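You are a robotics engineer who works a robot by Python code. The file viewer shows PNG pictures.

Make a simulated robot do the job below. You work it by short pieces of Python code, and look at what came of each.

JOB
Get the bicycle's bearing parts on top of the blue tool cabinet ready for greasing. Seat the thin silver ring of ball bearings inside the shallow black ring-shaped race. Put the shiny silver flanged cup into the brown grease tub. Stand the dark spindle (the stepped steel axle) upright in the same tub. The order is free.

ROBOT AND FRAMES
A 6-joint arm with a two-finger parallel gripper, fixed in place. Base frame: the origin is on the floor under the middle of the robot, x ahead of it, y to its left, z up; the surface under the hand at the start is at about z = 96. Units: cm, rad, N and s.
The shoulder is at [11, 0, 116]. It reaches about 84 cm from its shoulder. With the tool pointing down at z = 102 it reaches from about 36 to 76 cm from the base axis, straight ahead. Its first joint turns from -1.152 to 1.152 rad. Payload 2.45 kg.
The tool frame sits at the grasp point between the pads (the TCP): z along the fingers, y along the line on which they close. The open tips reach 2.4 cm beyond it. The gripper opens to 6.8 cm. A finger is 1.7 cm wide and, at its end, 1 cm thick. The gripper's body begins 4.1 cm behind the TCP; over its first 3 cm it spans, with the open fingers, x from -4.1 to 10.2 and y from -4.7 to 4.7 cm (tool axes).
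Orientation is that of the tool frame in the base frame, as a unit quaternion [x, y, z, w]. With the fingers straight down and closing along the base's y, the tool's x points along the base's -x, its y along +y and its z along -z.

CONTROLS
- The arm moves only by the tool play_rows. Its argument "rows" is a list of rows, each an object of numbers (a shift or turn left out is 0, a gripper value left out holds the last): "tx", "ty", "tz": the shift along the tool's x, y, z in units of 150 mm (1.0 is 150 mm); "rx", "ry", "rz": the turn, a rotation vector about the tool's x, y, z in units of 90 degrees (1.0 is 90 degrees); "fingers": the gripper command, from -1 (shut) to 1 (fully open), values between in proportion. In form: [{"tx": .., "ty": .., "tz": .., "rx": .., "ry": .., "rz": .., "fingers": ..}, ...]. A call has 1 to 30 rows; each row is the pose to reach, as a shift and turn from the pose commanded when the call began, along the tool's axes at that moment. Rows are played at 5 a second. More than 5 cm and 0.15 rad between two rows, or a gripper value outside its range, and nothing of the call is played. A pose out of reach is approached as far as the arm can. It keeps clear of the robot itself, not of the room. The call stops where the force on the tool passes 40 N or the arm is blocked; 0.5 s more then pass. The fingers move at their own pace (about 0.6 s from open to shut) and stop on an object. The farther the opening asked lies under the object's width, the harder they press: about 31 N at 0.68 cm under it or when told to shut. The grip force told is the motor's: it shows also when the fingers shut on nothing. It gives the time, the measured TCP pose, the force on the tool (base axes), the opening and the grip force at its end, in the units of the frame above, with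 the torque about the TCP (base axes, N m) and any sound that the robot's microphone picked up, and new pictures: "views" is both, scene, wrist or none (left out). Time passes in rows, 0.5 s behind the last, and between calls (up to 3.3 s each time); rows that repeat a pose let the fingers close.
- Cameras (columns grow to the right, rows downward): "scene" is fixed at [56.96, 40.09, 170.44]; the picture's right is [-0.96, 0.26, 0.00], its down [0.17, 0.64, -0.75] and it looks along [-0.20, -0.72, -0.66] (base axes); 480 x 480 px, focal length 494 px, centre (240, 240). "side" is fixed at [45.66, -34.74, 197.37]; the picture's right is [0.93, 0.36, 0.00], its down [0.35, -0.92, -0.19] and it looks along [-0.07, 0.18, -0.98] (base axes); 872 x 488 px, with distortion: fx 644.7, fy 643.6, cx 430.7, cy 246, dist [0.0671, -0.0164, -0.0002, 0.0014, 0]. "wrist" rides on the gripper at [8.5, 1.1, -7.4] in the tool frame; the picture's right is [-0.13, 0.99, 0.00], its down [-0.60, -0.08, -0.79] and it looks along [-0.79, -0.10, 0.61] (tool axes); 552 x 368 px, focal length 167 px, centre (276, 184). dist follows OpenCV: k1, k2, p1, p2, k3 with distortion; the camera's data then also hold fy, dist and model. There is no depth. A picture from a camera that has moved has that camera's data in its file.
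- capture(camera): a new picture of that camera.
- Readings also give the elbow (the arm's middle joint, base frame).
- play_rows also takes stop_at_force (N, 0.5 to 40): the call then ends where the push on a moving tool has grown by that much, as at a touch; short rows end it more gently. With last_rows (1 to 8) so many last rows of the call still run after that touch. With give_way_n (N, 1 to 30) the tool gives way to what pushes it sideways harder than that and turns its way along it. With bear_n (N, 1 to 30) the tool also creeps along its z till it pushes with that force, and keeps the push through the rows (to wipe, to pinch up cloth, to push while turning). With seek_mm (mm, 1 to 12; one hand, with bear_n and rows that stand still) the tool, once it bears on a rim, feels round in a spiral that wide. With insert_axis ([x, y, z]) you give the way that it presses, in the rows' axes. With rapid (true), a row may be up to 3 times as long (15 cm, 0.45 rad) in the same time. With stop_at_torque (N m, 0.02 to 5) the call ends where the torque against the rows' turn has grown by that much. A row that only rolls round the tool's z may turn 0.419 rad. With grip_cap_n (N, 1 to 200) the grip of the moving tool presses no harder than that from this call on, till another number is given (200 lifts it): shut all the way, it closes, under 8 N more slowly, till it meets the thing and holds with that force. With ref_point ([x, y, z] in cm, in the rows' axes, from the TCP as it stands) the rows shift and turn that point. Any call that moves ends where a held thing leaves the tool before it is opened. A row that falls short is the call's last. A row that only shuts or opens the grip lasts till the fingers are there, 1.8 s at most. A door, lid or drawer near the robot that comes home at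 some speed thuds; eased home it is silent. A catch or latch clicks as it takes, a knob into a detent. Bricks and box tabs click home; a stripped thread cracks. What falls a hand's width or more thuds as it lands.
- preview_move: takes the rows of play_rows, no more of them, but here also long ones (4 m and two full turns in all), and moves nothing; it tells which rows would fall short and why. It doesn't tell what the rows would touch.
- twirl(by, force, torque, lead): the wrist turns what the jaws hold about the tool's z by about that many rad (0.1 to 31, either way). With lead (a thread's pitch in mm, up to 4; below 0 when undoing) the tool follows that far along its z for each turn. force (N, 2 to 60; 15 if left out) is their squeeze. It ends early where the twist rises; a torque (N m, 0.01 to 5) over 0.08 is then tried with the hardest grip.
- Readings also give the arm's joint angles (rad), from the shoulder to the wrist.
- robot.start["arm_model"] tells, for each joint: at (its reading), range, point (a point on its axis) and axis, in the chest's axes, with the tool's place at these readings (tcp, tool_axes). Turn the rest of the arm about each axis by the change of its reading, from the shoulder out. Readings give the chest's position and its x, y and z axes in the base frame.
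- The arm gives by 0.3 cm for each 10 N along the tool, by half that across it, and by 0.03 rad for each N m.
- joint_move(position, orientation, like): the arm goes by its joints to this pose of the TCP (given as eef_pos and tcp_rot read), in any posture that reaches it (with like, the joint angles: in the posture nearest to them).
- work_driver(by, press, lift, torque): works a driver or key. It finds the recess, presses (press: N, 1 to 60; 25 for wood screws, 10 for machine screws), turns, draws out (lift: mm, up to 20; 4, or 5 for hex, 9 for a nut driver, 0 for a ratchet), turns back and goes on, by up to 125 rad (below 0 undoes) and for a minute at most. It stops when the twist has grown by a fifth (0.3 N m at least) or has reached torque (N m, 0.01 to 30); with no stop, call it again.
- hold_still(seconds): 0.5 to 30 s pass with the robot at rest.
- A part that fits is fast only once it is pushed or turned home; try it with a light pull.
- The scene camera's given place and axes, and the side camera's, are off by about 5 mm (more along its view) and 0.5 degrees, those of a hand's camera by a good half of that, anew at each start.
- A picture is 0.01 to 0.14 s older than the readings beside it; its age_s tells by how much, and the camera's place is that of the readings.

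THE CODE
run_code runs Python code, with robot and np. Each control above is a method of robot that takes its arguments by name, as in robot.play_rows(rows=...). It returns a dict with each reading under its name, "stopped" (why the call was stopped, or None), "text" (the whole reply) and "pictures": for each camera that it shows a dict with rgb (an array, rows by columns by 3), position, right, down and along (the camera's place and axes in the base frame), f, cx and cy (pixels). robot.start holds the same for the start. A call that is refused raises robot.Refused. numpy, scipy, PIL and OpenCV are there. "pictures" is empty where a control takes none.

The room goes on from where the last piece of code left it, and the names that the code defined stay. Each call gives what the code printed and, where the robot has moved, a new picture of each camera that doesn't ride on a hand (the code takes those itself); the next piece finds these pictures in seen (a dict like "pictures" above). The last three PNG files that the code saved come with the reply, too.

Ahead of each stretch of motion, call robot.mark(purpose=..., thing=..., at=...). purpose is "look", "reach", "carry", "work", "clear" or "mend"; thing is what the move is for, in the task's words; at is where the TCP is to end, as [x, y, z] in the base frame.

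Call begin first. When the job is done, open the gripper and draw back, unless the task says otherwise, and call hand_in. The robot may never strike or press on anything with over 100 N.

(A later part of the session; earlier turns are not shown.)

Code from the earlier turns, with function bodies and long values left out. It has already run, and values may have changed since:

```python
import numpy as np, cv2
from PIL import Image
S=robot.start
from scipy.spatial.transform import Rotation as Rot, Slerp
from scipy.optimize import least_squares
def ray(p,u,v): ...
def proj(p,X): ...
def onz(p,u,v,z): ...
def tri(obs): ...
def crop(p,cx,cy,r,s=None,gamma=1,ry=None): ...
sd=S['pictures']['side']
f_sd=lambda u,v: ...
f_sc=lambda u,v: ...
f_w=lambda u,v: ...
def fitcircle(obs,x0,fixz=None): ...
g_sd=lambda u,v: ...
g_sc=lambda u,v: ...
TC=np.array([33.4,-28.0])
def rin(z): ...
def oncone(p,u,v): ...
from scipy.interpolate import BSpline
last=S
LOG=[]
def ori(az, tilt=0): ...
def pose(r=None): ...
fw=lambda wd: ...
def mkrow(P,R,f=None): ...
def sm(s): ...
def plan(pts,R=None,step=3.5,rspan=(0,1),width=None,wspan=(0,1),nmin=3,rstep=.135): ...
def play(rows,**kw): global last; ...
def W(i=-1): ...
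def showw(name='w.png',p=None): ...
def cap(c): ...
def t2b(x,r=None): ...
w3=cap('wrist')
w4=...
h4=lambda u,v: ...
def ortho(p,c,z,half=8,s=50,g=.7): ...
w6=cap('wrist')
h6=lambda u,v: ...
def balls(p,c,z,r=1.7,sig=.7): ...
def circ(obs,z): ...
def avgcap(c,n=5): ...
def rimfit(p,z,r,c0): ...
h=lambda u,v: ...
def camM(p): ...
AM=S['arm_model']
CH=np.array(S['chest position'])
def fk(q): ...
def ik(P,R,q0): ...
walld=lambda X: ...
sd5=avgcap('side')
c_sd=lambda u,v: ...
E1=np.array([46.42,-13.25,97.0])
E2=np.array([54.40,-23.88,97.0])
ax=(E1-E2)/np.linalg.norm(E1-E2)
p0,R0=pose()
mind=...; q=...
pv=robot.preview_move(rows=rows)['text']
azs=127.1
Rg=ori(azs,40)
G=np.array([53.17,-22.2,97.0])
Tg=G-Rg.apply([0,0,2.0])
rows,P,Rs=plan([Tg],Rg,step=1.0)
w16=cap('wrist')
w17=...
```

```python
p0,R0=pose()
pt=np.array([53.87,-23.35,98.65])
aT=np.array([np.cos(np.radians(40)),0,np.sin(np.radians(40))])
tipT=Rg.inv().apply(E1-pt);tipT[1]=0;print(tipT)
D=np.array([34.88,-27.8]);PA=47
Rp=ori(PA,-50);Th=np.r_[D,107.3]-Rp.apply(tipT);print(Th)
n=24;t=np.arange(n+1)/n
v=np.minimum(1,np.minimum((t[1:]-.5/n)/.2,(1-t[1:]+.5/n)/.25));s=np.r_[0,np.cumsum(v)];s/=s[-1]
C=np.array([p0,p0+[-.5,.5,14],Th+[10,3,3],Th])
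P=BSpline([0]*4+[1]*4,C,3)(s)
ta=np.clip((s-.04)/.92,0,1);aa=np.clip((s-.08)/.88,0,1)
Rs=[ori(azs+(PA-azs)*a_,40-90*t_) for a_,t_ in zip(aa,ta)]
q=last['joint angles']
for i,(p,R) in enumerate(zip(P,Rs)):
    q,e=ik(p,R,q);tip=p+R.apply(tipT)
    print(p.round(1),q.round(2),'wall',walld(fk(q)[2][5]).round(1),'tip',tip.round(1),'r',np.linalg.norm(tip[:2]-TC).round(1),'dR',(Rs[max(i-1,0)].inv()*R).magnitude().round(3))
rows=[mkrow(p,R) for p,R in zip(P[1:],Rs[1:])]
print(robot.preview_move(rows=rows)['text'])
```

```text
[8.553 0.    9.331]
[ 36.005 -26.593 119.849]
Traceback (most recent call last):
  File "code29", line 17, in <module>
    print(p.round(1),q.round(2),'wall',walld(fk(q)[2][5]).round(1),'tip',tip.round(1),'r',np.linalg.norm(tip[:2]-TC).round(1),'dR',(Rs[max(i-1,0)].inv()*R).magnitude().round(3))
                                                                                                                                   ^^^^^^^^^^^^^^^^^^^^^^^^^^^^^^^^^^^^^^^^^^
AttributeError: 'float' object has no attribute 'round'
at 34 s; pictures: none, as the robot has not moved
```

```python
q=last['joint angles']
for i,(p,R) in enumerate(zip(P,Rs)):
    q,e=ik(p,R,q);tip=p+R.apply(tipT)
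    print(p.round(1),q.round(2),'wall',walld(fk(q)[2][5]).round(1),'tip',tip.round(1),'r',np.linalg.norm(tip[:2]-TC).round(1),'dR',round((Rs[max(i-1,0)].inv()*R).magnitude(),3))
rows=[mkrow(p,R) for p,R in zip(P[1:],Rs[1:])]
print(robot.preview_move(rows=rows)['text'])
```

```text
[ 54.  -23.3  98.7] [0.57 1.07 0.   1.08 0.22 1.66 0.29] wall 9.6 tip [ 46.4 -13.3  97. ] r 19.6 dR 0.0
[ 53.9 -23.3  98.9] [0.57 1.07 0.   1.08 0.22 1.66 0.29] wall 9.6 tip [ 46.4 -13.3  97.3] r 19.6 dR 0.0
[ 53.9 -23.2  99.6] [0.57 1.05 0.   1.08 0.22 1.67 0.29] wall 9.6 tip [ 46.3 -13.2  98. ] r 19.6 dR 0.0
[ 53.8 -23.2 100.8] [0.57 1.02 0.   1.11 0.22 1.66 0.3 ] wall 9.9 tip [ 46.3 -13.2  98.9] r 19.6 dR 0.018
[ 53.7 -23.2 102.4] [0.57 0.94 0.   1.18 0.21 1.6  0.31] wall 11.0 tip [ 46.3 -13.2  99.7] r 19.7 dR 0.069
[ 53.3 -23.1 104.3] [0.58 0.84 0.   1.28 0.22 1.51 0.37] wall 12.7 tip [ 47.  -12.9 100.6] r 20.4 dR 0.118
[ 52.9 -23.1 106.3] [0.58 0.74 0.   1.37 0.21 1.42 0.45] wall 14.6 tip [ 47.6 -12.7 101.5] r 20.9 dR 0.125
[ 52.4 -23.2 108.2] [0.58 0.64 0.   1.46 0.2  1.33 0.53] wall 16.5 tip [ 48.2 -12.8 102.3] r 21.2 dR 0.125
[ 51.7 -23.2 110. ] [0.58 0.55 0.   1.54 0.17 1.26 0.63] wall 18.5 tip [ 48.6 -13.1 103.1] r 21.3 dR 0.125
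[ 51.  -23.3 111.7] [0.57 0.47 0.   1.6  0.12 1.19 0.74] wall 20.5 tip [ 48.9 -13.6 103.9] r 21.2 dR 0.125
[ 50.2 -23.4 113.3] [0.56 0.39 0.   1.66 0.06 1.13 0.86] wall 22.5 tip [ 49.  -14.3 104.6] r 20.8 dR 0.125
[ 49.2 -23.5 114.7] [ 0.54  0.32  0.    1.71 -0.02  1.1   1.  ] wall 24.3 tip [ 48.9 -15.2 105.2] r 20.1 dR 0.125
[ 48.2 -23.7 116. ] [ 0.52  0.27  0.    1.75 -0.12  1.07  1.15] wall 26.0 tip [ 48.6 -16.3 105.8] r 19.2 dR 0.125
[ 47.1 -23.9 117.2] [ 0.5   0.22  0.    1.79 -0.22  1.07  1.3 ] wall 27.4 tip [ 48.  -17.5 106.3] r 18.0 dR 0.125
[ 46.  -24.1 118.1] [ 0.48  0.18  0.    1.82 -0.33  1.08  1.45] wall 28.7 tip [ 47.1 -18.8 106.7] r 16.5 dR 0.125
[ 44.7 -24.3 119. ] [ 0.46  0.15  0.    1.84 -0.43  1.12  1.6 ] wall 29.7 tip [ 46.  -20.2 107.1] r 14.9 dR 0.125
[ 43.4 -24.6 119.6] [ 0.45  0.14  0.    1.87 -0.53  1.16  1.73] wall 30.5 tip [ 44.7 -21.6 107.4] r 12.9 dR 0.125
[ 42.1 -25.  120.1] [ 0.43  0.13  0.    1.89 -0.62  1.22  1.86] wall 31.0 tip [ 43.  -23.1 107.6] r 10.8 dR 0.125
[ 40.6 -25.3 120.3] [ 0.42  0.13  0.    1.9  -0.69  1.29  1.97] wall 31.3 tip [ 41.1 -24.5 107.7] r 8.5 dR 0.125
[ 39.3 -25.7 120.4] [ 0.42  0.14  0.    1.92 -0.75  1.35  2.06] wall 31.3 tip [ 39.2 -25.7 107.7] r 6.2 dR 0.115
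[ 38.1 -26.  120.3] [ 0.43  0.16  0.    1.93 -0.79  1.4   2.13] wall 31.2 tip [ 37.5 -26.7 107.7] r 4.3 dR 0.094
[ 37.2 -26.2 120.1] [ 0.43  0.17  0.    1.94 -0.82  1.44  2.18] wall 31.1 tip [ 36.1 -27.4 107.6] r 2.7 dR 0.073
[ 36.5 -26.4 120. ] [ 0.44  0.16  0.    1.96 -0.83  1.43  2.18] wall 31.4 tip [ 35.4 -27.6 107.4] r 2.0 dR 0.001
[ 36.1 -26.6 119.9] [ 0.45  0.15  0.    1.97 -0.83  1.42  2.18] wall 31.6 tip [ 35.  -27.8 107.3] r 1.6 dR 0.0
[ 36.  -26.6 119.8] [ 0.45  0.15  0.    1.98 -0.83  1.42  2.18] wall 31.6 tip [ 34.9 -27.8 107.3] r 1.5 dR 0.0
every row is in reach
at 34 s; pictures: scene, side
```

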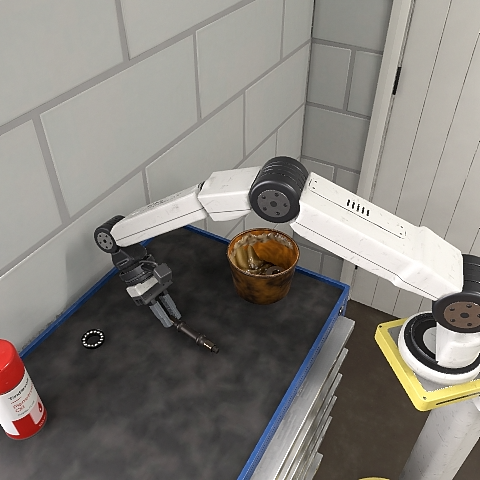

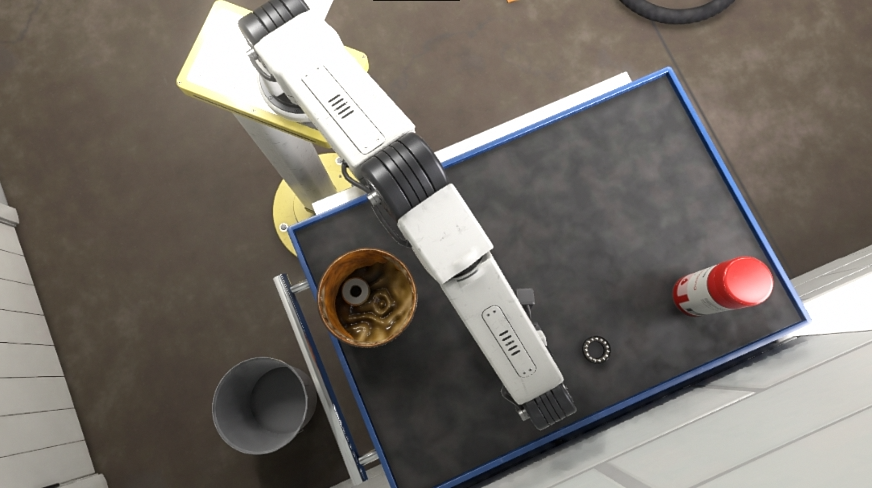

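```python
robot.mark(purpose='carry',thing='dark spindle',at=[36.0,-26.6,109.5])
play(rows);w18=cap('wrist');r18=last
Image.fromarray(np.hstack([crop(w17,276,100,50,6,.6,ry=100),crop(w18,276,100,50,6,.6,ry=100)])).save('a.png')
sd6,sc6=avgcap('side'),avgcap('scene')
Image.fromarray(np.hstack([crop(sd6,372,298,56,7,.7),crop(sc6,257,225,56,7,.7)])).save('b.png')
showw(p=w18)
```

```text
19 n 24 | time_s: 39.5; eef_pos: [35.81, -26.68, 119.61]; tcp_rot: [0.832, 0.36, -0.387, 0.168]; force: [-1.1, -0.7, -3.2]; torque: [0.06, -0.05, 0.0]; gripper_width: 1.29; grip_force: 31.0; joint angles: [0.456, 0.147, 0.0, 1.986, -0.836, 1.415, 2.183];  | stopped None | []
at 40 s; pictures: scene, side, a.png, b.png, w.png
```

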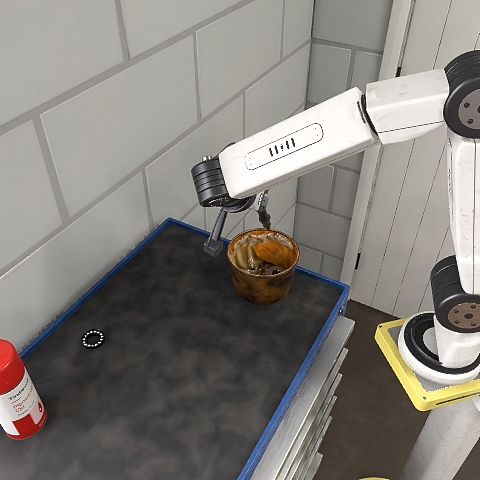

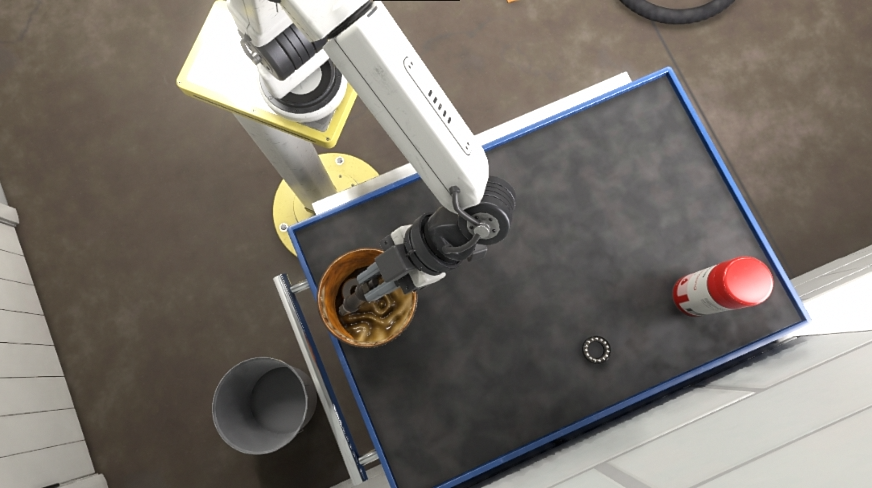

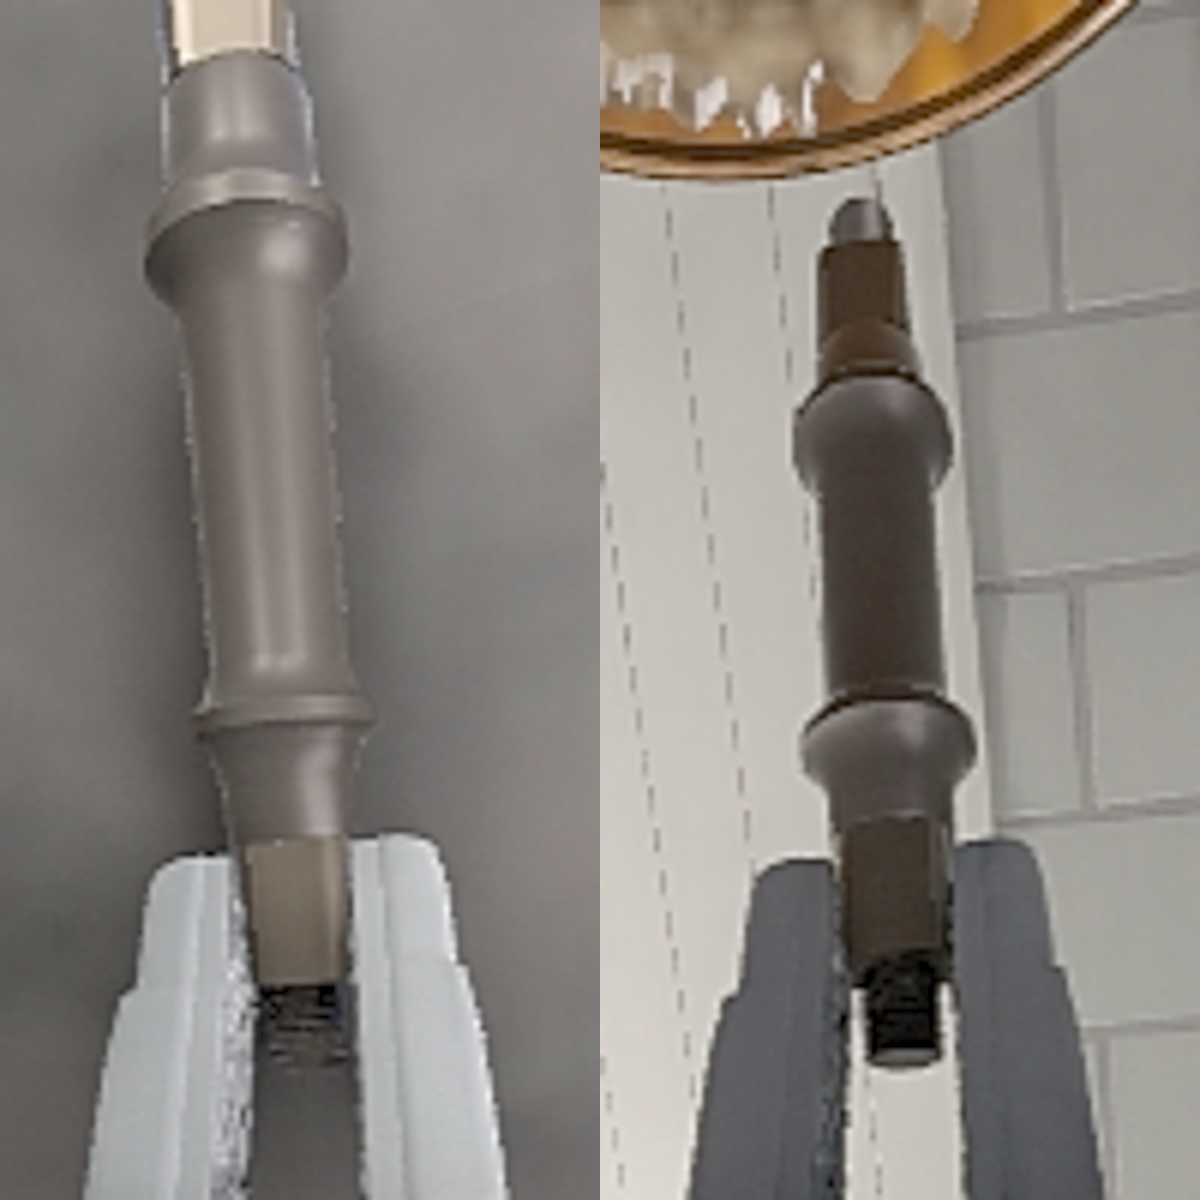

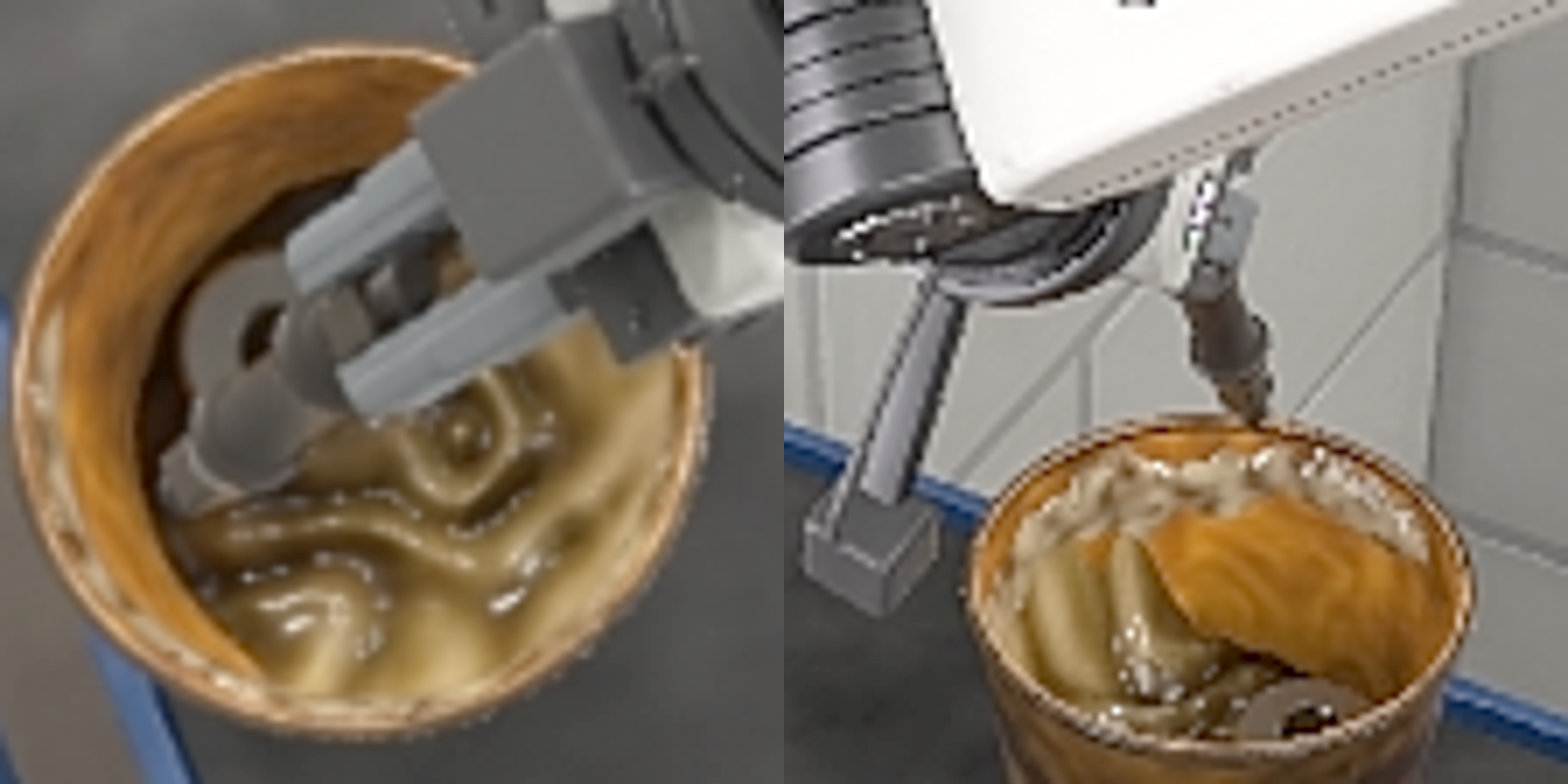

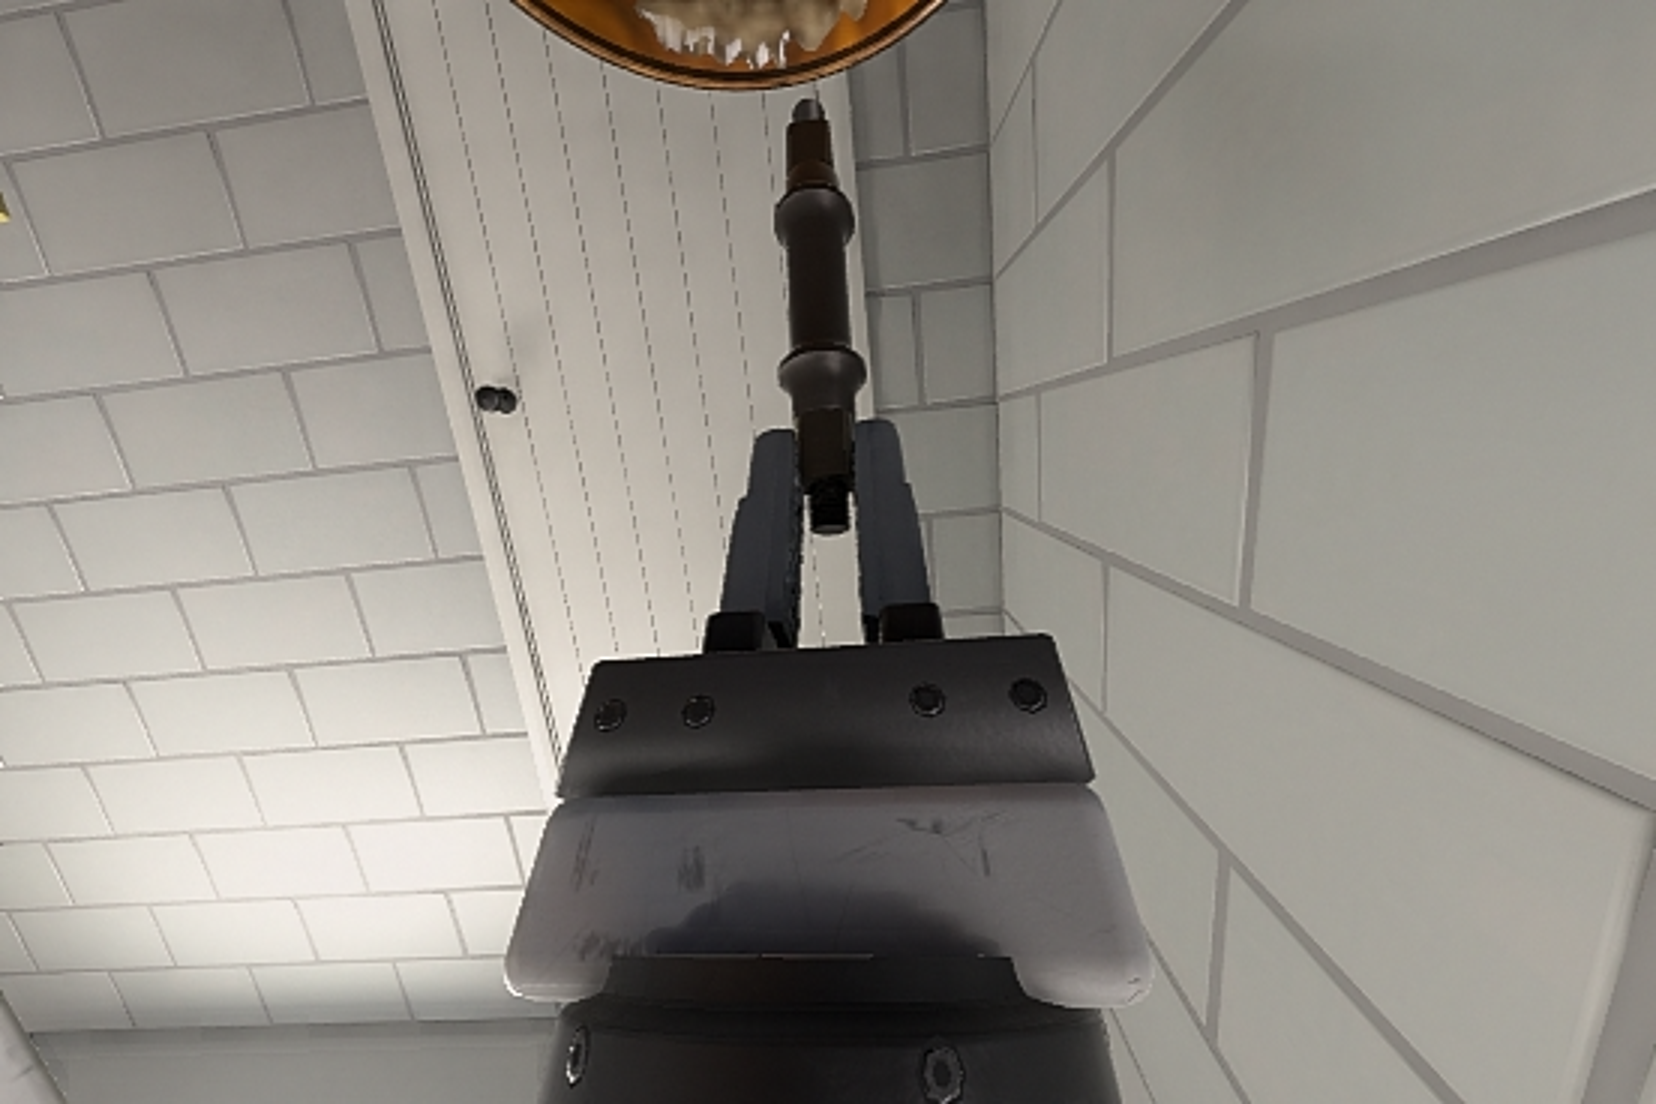

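```python
L=13.1
def toolpose(p,r):
    R=pose(r)[1];return (p['position']-R.apply([8.48,1.07,-7.38])+fk(r['joint angles'])[0]+pose(r)[0])/3,R
print([pose(r)[1].inv().apply(r['pictures']['wrist']['position']-pose(r)[0]).round(2) for r in LOG if r['pictures']])
tp,tR=toolpose(w18,last);print(tp,fk(last['joint angles'])[0],w18['position']-tR.apply([8.48,1.07,-7.38]))
hw_=lambda u,v:(w18,226+(u-600)/6,v/6)
hs=lambda u,v:(sd6,316+u/7,242+v/7)
hc=lambda u,v:(sc6,201+(u-784)/7,169+v/7)
obs=[(hw_(904,1056),0,1),(hw_(889,746),4.12,1),(hw_(873,438),8.98,1),(hw_(859,232),L,.7),(hs(425,270),0,.3),(hs(247,432),8.98,.3),(hc(1230,345),8.98,.3),(hc(1255,410),L,.2)]
def axis(x):
    c=np.array([x[0],x[1],x[2]]);a=np.array([np.cos(x[3])*np.cos(x[4]),np.sin(x[4]),np.sin(x[3])*np.cos(x[4])]);return c,a
def res(x,obs):
    c,a=axis(x);r=[]
    for (p,u,v),s_,wt in obs:r+=list(wt*(proj(p,tp+tR.apply(c+a*s_))[0]-[u,v]))
    return r
for ob in(obs[:4],obs):
    s_=least_squares(res,[-1,0,.5,1.1,0],args=(ob,));c,a=axis(s_.x)
    print(s_.x[:3],np.degrees(s_.x[3:]),s_.fun.round(1),'tip tool',c+a*L,'tip',tp+tR.apply(c+a*L))
prof=[(0,.48),(1,.48),(2.8,.78),(3.5,.8),(4.02,1.08),(4.22,1.08),(4.9,.82),(8.2,.82),(8.88,1.08),(9.08,1.08),(9.6,.8),(10.3,.78),(12.1,.48),(L,.48)]
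def overlay(p,top,a,cx,cy,r,s,ry=None,g=.6):
    im=np.ascontiguousarray(crop(p,cx,cy,r,s,g,ry));ry=ry or r
    u=np.cross(a,[1,0,0]);u/=np.linalg.norm(u);v=np.cross(a,u);th=np.linspace(0,2*np.pi,60)[:,None]
    for s0,r0 in [prof[i] for i in(0,2,4,5,8,9,11,13)]:
        q=(proj(p,top+a*s0+r0*(np.cos(th)*u+np.sin(th)*v))-[cx-r,cy-ry])*s
        cv2.polylines(im,[q.round().astype(np.int32)],False,(0,255,0),1)
    return im
top,aw=tp+tR.apply(c),tR.apply(a)
Image.fromarray(overlay(w18,top,aw,272,105,35,9,80)).save('a.png')
Image.fromarray(np.hstack([overlay(sd6,top,aw,362,298,32,12),overlay(sc6,top,aw,262,212,32,12)])).save('b.png')
```

```text
[array([ 8.51,  1.09, -7.37]), array([ 8.46,  0.97, -7.35]), array([ 8.46,  1.15, -7.27]), array([ 8.56,  1.08, -7.48]), array([ 8.56,  1.16, -7.4 ]), array([ 8.51,  0.97, -7.44]), array([ 8.31,  1.06, -7.19]), array([ 8.48,  1.04, -7.37]), array([ 8.6 ,  1.02, -7.4 ]), array([ 8.47,  1.1 , -7.45]), array([ 8.57,  1.19, -7.13]), array([ 8.44,  1.27, -7.29]), array([ 8.46,  1.07, -7.21]), array([ 8.46,  1.06, -7.22]), array([ 8.43,  0.99, -7.36]), array([ 8.36,  0.86, -7.43]), array([ 8.36,  0.85, -7.43]), array([ 8.54,  1.27, -7.38])]
[ 35.861 -26.711 119.63 ] [ 35.794 -26.668 119.715] [ 35.978 -26.786 119.564]
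[-0.036  0.173 -0.06 ] [68.835  0.029] [ 0.1  0.1 -0.1 -0.5 -0.1  0.6  0.2 -0.4] tip tool [ 4.694  0.18  12.156] tip [ 31.703 -31.419 108.211]
[-0.238  0.145  0.144] [67.879  0.108] [ 0.1 -0.2 -0.2 -0.2 -0.2  0.7  0.2 -0.6  0.3  0.3  0.8 -0.  -0.  -1.
 -0.  -0.7] tip tool [ 4.695  0.169 12.28 ] tip [ 31.632 -31.481 108.13 ]
at 40 s; pictures: a.png, b.png
```

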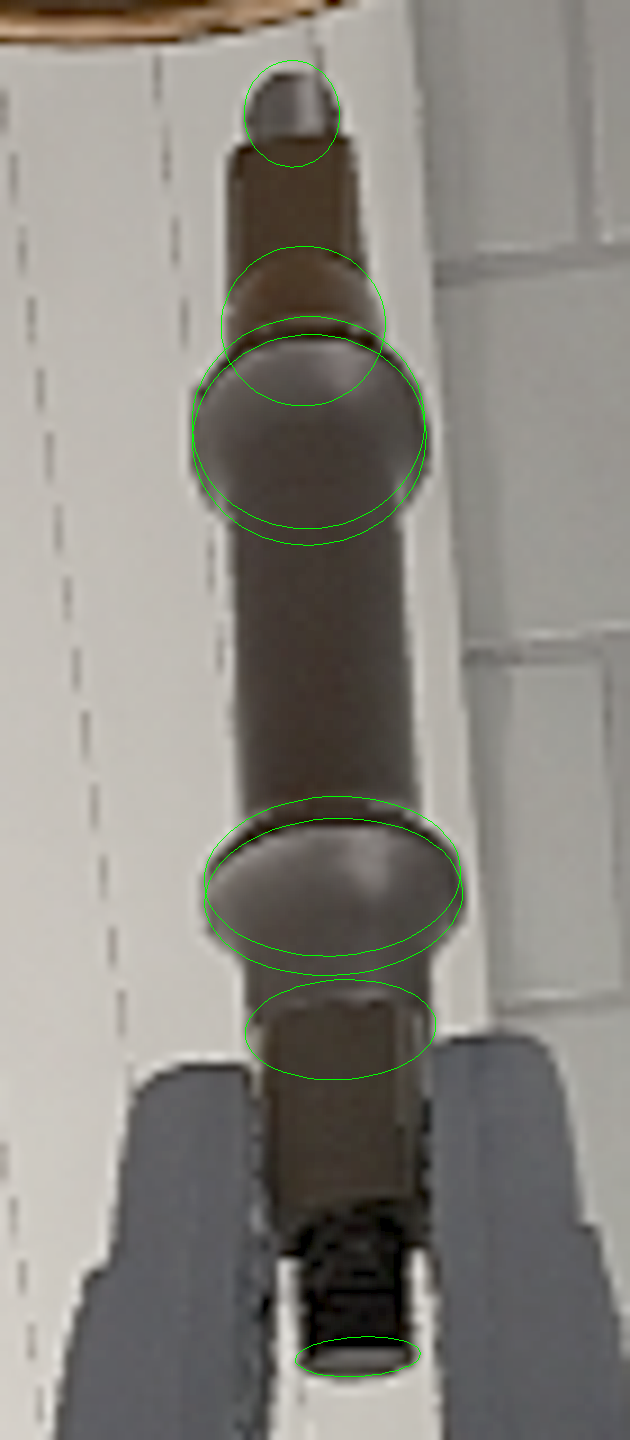

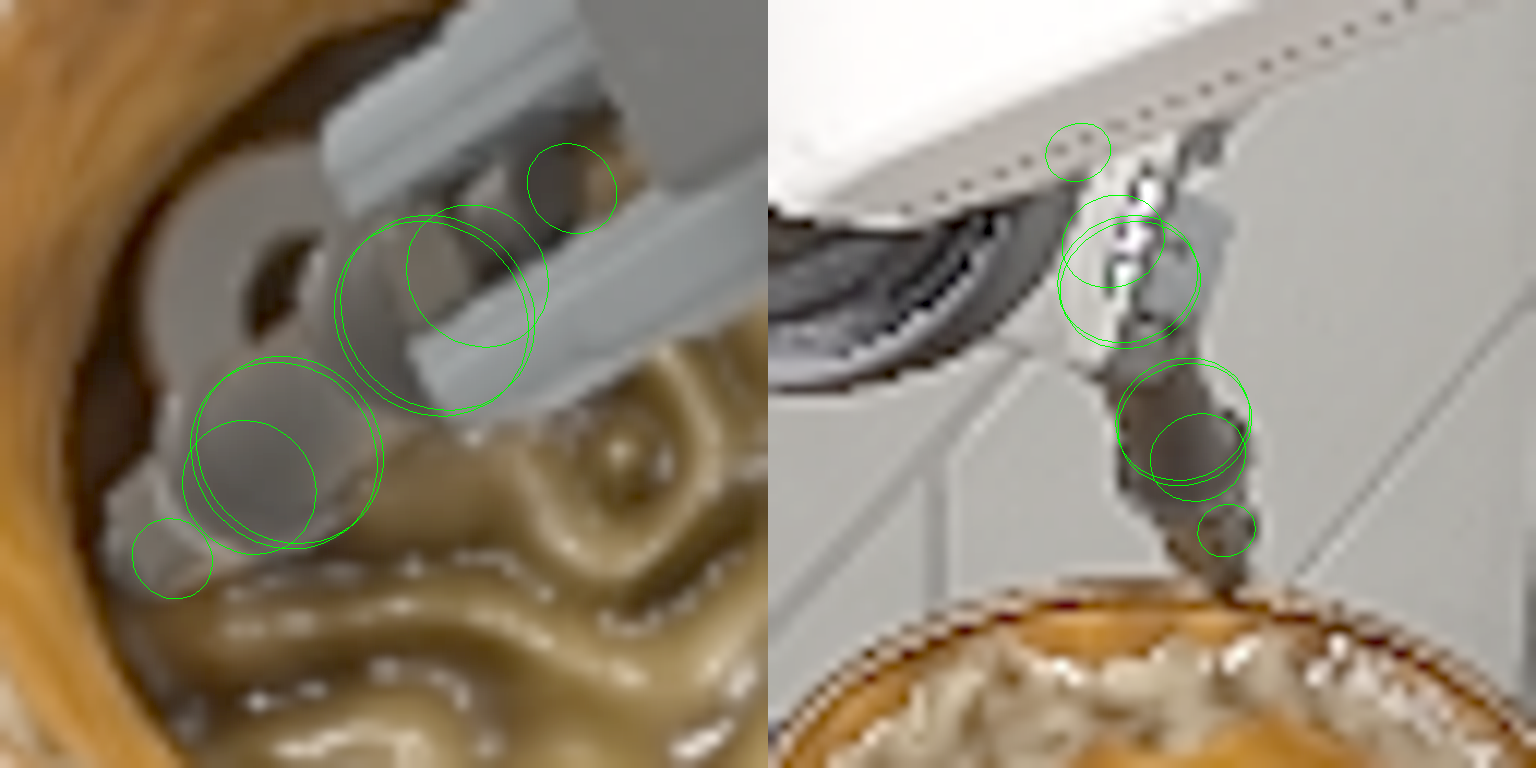

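```python
tipT=np.array([4.7,.1,12.2]);TL=-21.7
p0,R0=pose();tip0=p0+R0.apply(tipT)
n=9;t=np.arange(n+1)/n
v=np.minimum(1,np.minimum((t[1:]-.5/n)/.25,(1-t[1:]+.5/n)/.3));s=np.r_[0,np.cumsum(v)];s/=s[-1]
tips_=BSpline([0]*3+[1]*3,np.array([tip0,np.r_[D,105],np.r_[D,100.3]]),2)(s)
Rp=ori(PA,TL);rv=(R0.inv()*Rp).as_rotvec()
Rs=[R0*Rot.from_rotvec(rv*(1-(1-x)**2)) for x in s];P=np.array([t_-R.apply(tipT) for t_,R in zip(tips_,Rs)])
print(P,[round((a_.inv()*b_).magnitude(),3) for a_,b_ in zip(Rs,Rs[1:])])
rows=[mkrow(p,R) for p,R in zip(P[1:],Rs[1:])]
pv=robot.preview_move(rows=rows)['text'];print(pv)
if 'every row' in pv:
    robot.mark(purpose='carry',thing='dark spindle',at=[float(P[-1][0]),float(P[-1][1]),110.0])
    play(rows);w19=avgcap('wrist');r19=last
    tp,tR=toolpose(w19,last);top,aw=tp+tR.apply(c),tR.apply(a);print(top,aw,top+aw*L)
    Image.fromarray(np.hstack([crop(w18,272,95,45,7,.6,ry=95),crop(w19,272,95,45,7,.6,ry=95)])).save('a.png')
    sd7,sc7=avgcap('side'),avgcap('scene')
    Image.fromarray(np.hstack([crop(sd7,372,298,56,7,.7),crop(sc7,257,235,56,7,.7)])).save('b.png')
```

```text
[[ 35.81  -26.68  119.61 ]
 [ 35.771 -26.72  119.595]
 [ 35.639 -26.854 119.42 ]
 [ 35.43  -27.071 118.843]
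 [ 35.238 -27.273 117.972]
 [ 35.084 -27.437 116.887]
 [ 34.975 -27.552 115.652]
 [ 34.919 -27.612 114.415]
 [ 34.906 -27.626 113.637]
 [ 34.905 -27.626 113.373]] [0.033, 0.092, 0.118, 0.095, 0.073, 0.05, 0.026, 0.006, 0.0]
every row is in reach
20 n 9 | time_s: 41.7; eef_pos: [35.1, -27.58, 113.51]; tcp_rot: [0.9, 0.394, -0.172, 0.077]; force: [-0.3, 0.4, -3.1]; torque: [0.04, -0.02, -0.02]; gripper_width: 1.29; grip_force: 30.6; joint angles: [0.675, 0.119, 0.0, 2.058, -0.442, 1.035, 1.883];  | stopped None | []
[ 34.904 -27.913 113.431] [ 0.008  0.002 -1.   ] [ 35.014 -27.889 100.332]
at 42 s; pictures: scene, side, a.png, b.png
```

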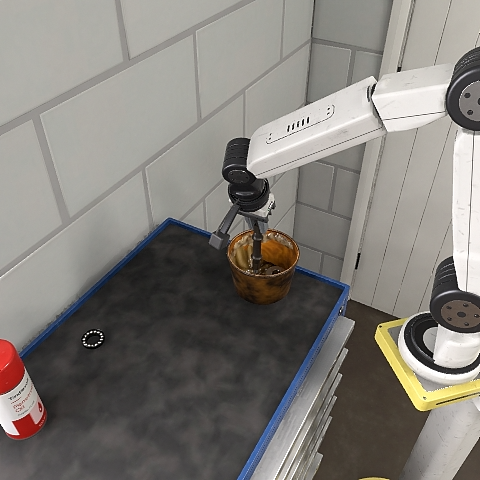

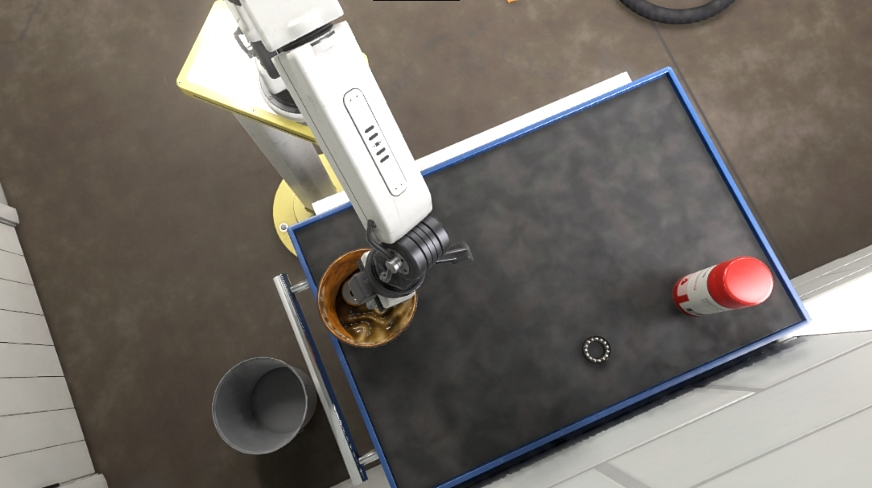

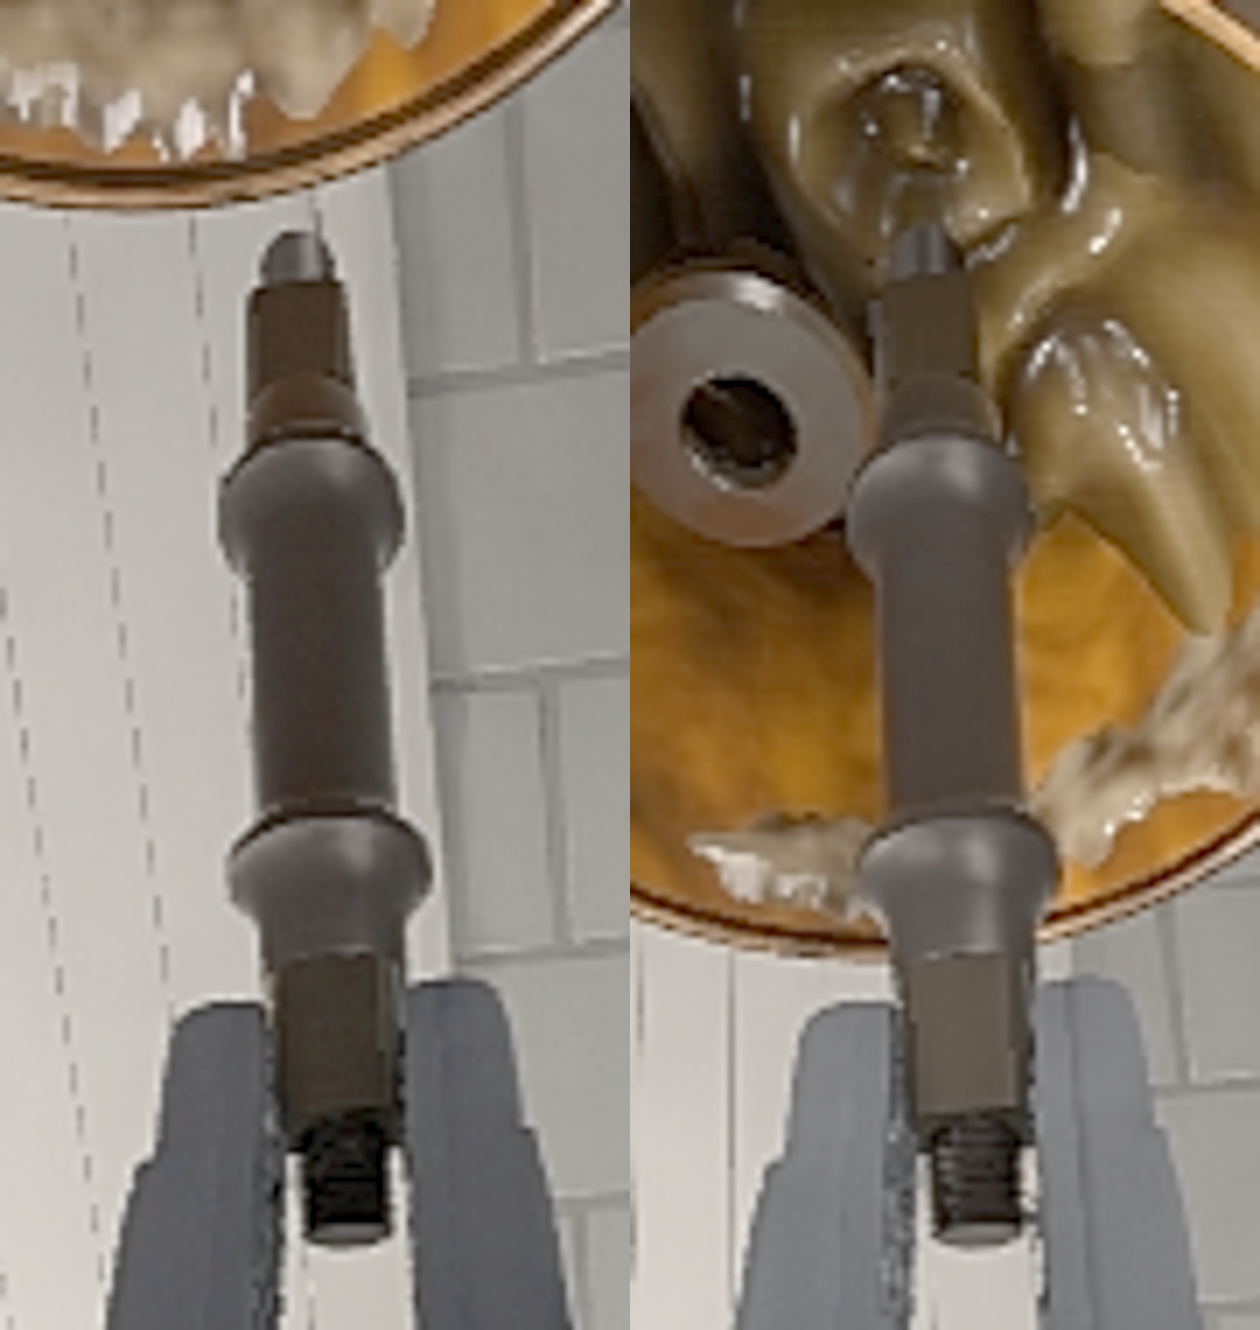

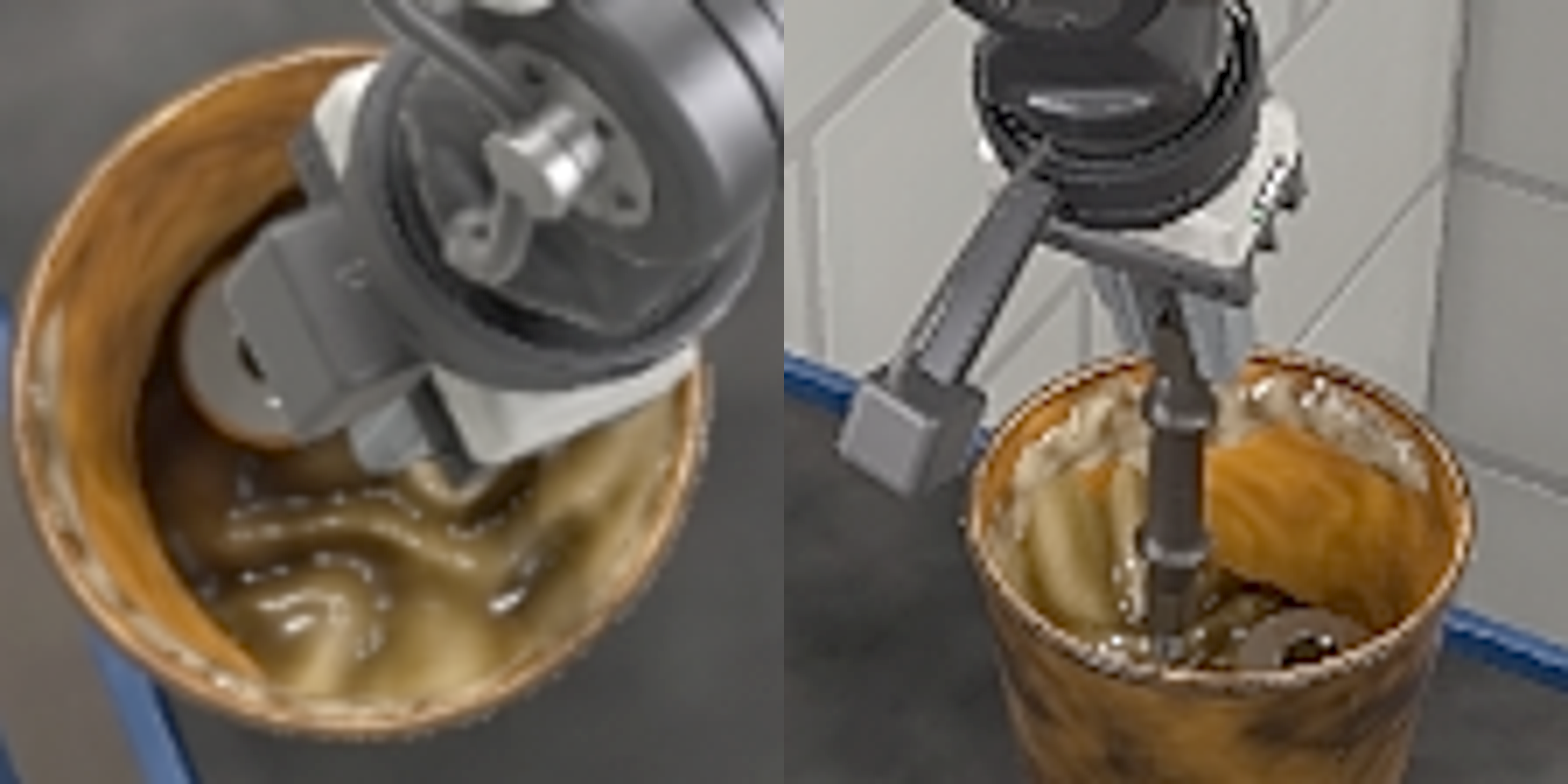

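```python
h19=lambda u,v:(w19,227+(u-630)/7,v/7)
print('bump',tri([h4(740,765),g_sd(495,433),h6(812,598),h19(910,122)]))
print('floor ring',tri([h4(738,752),h6(810,592),h19(906,122)]))
print('crater',tri([h4(745,765),g_sd(492,430),h6(828,592),h19(912,150)]))
# tip as the wrist camera sees it
tp18,tR18=toolpose(w18,r18)
tipC=camM(w18).T@(np.array([31.68,-31.44,108.18])-w18['position'])
topC=camM(w18).T@(tp18+tR18.apply([-.1,.16,0])-w18['position'])
print('tip',w19['position']+camM(w19)@tipC,'top',w19['position']+camM(w19)@topC)
ims=[]
for p in(sd5,w4,w6,w19):
    im=np.ascontiguousarray(ortho(p,D,98.0,half=2.5,s=130,g=.6));cv2.drawMarker(im,(325,325),(0,255,0));cv2.circle(im,(325,325),130,(0,255,0));ims.append(im)
Image.fromarray(np.vstack([np.hstack(ims[:2]),np.hstack(ims[2:])])).save('a.png')
```

```text
bump (array([ 34.936, -27.786,  97.984]), [0.11, 0.05, 0.12, 0.21])
floor ring (array([ 34.866, -27.781,  97.815]), [0.05, 0.15, 0.2])
crater (array([ 34.839, -27.72 ,  98.298]), [0.06, 0.08, 0.03, 0.07])
tip [ 34.839 -27.787 100.344] top [ 34.812 -27.748 113.454]
at 42 s; pictures: a.png
```

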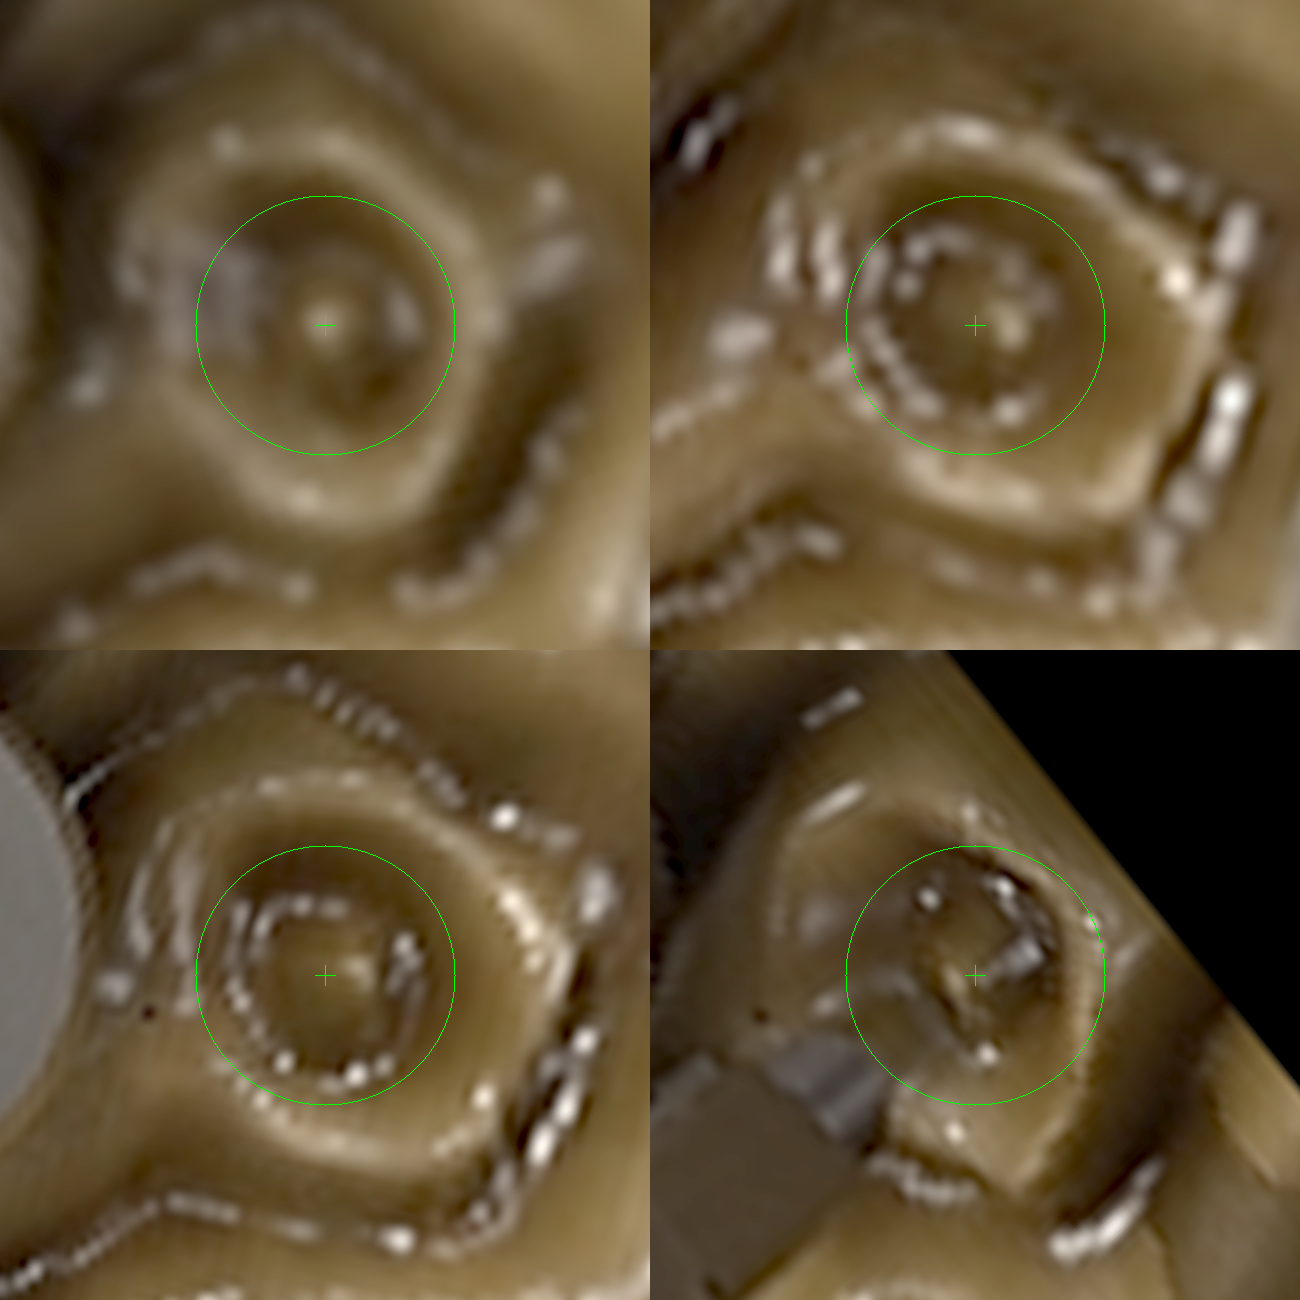

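```python
p0,R0=pose()
robot.mark(purpose='carry',thing='dark spindle',at=[float(p0[0]),float(p0[1]),float(p0[2]-4.1)])
ds=[.3,.75,1.2,1.6]+list(np.arange(1.9,4.35,.24))
rows=[mkrow(p0+np.array([.04,0,-d]),R0) for d in ds]
play(rows,stop_at_force=5);w20=avgcap('wrist')
print('tip',w20['position']+camM(w20)@tipC,'top',w20['position']+camM(w20)@topC)
Image.fromarray(np.hstack([crop(w19,272,95,45,7,.6,ry=95),crop(w20,272,95,45,7,.6,ry=95)])).save('a.png')
sd7,sc7=avgcap('side'),avgcap('scene')
Image.fromarray(np.hstack([crop(sd7,372,298,56,7,.7),crop(sc7,257,245,56,7,.7)])).save('b.png')
```

```text
21 n 15 | time_s: 44.3; eef_pos: [35.11, -27.52, 110.91]; tcp_rot: [0.9, 0.393, -0.172, 0.076]; force: [0.6, -0.2, -1.9]; torque: [0.02, 0.02, 0.04]; gripper_width: 1.29; grip_force: 30.7; joint angles: [0.674, 0.164, 0.0, 2.091, -0.464, 0.965, 1.925];  | stopped stopped in row 11: the force on the tool changed by as much as was asked; the commanded pose now lies on the row's line, as far along as the tool got | ["stopped in row 11: the force on the tool changed by as much as was asked; the commanded pose now lies on the row's line, as far along as the tool got"]
tip [ 34.937 -27.768  97.716] top [ 34.94  -27.719 110.826]
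at 44 s; pictures: scene, side, a.png, b.png
```

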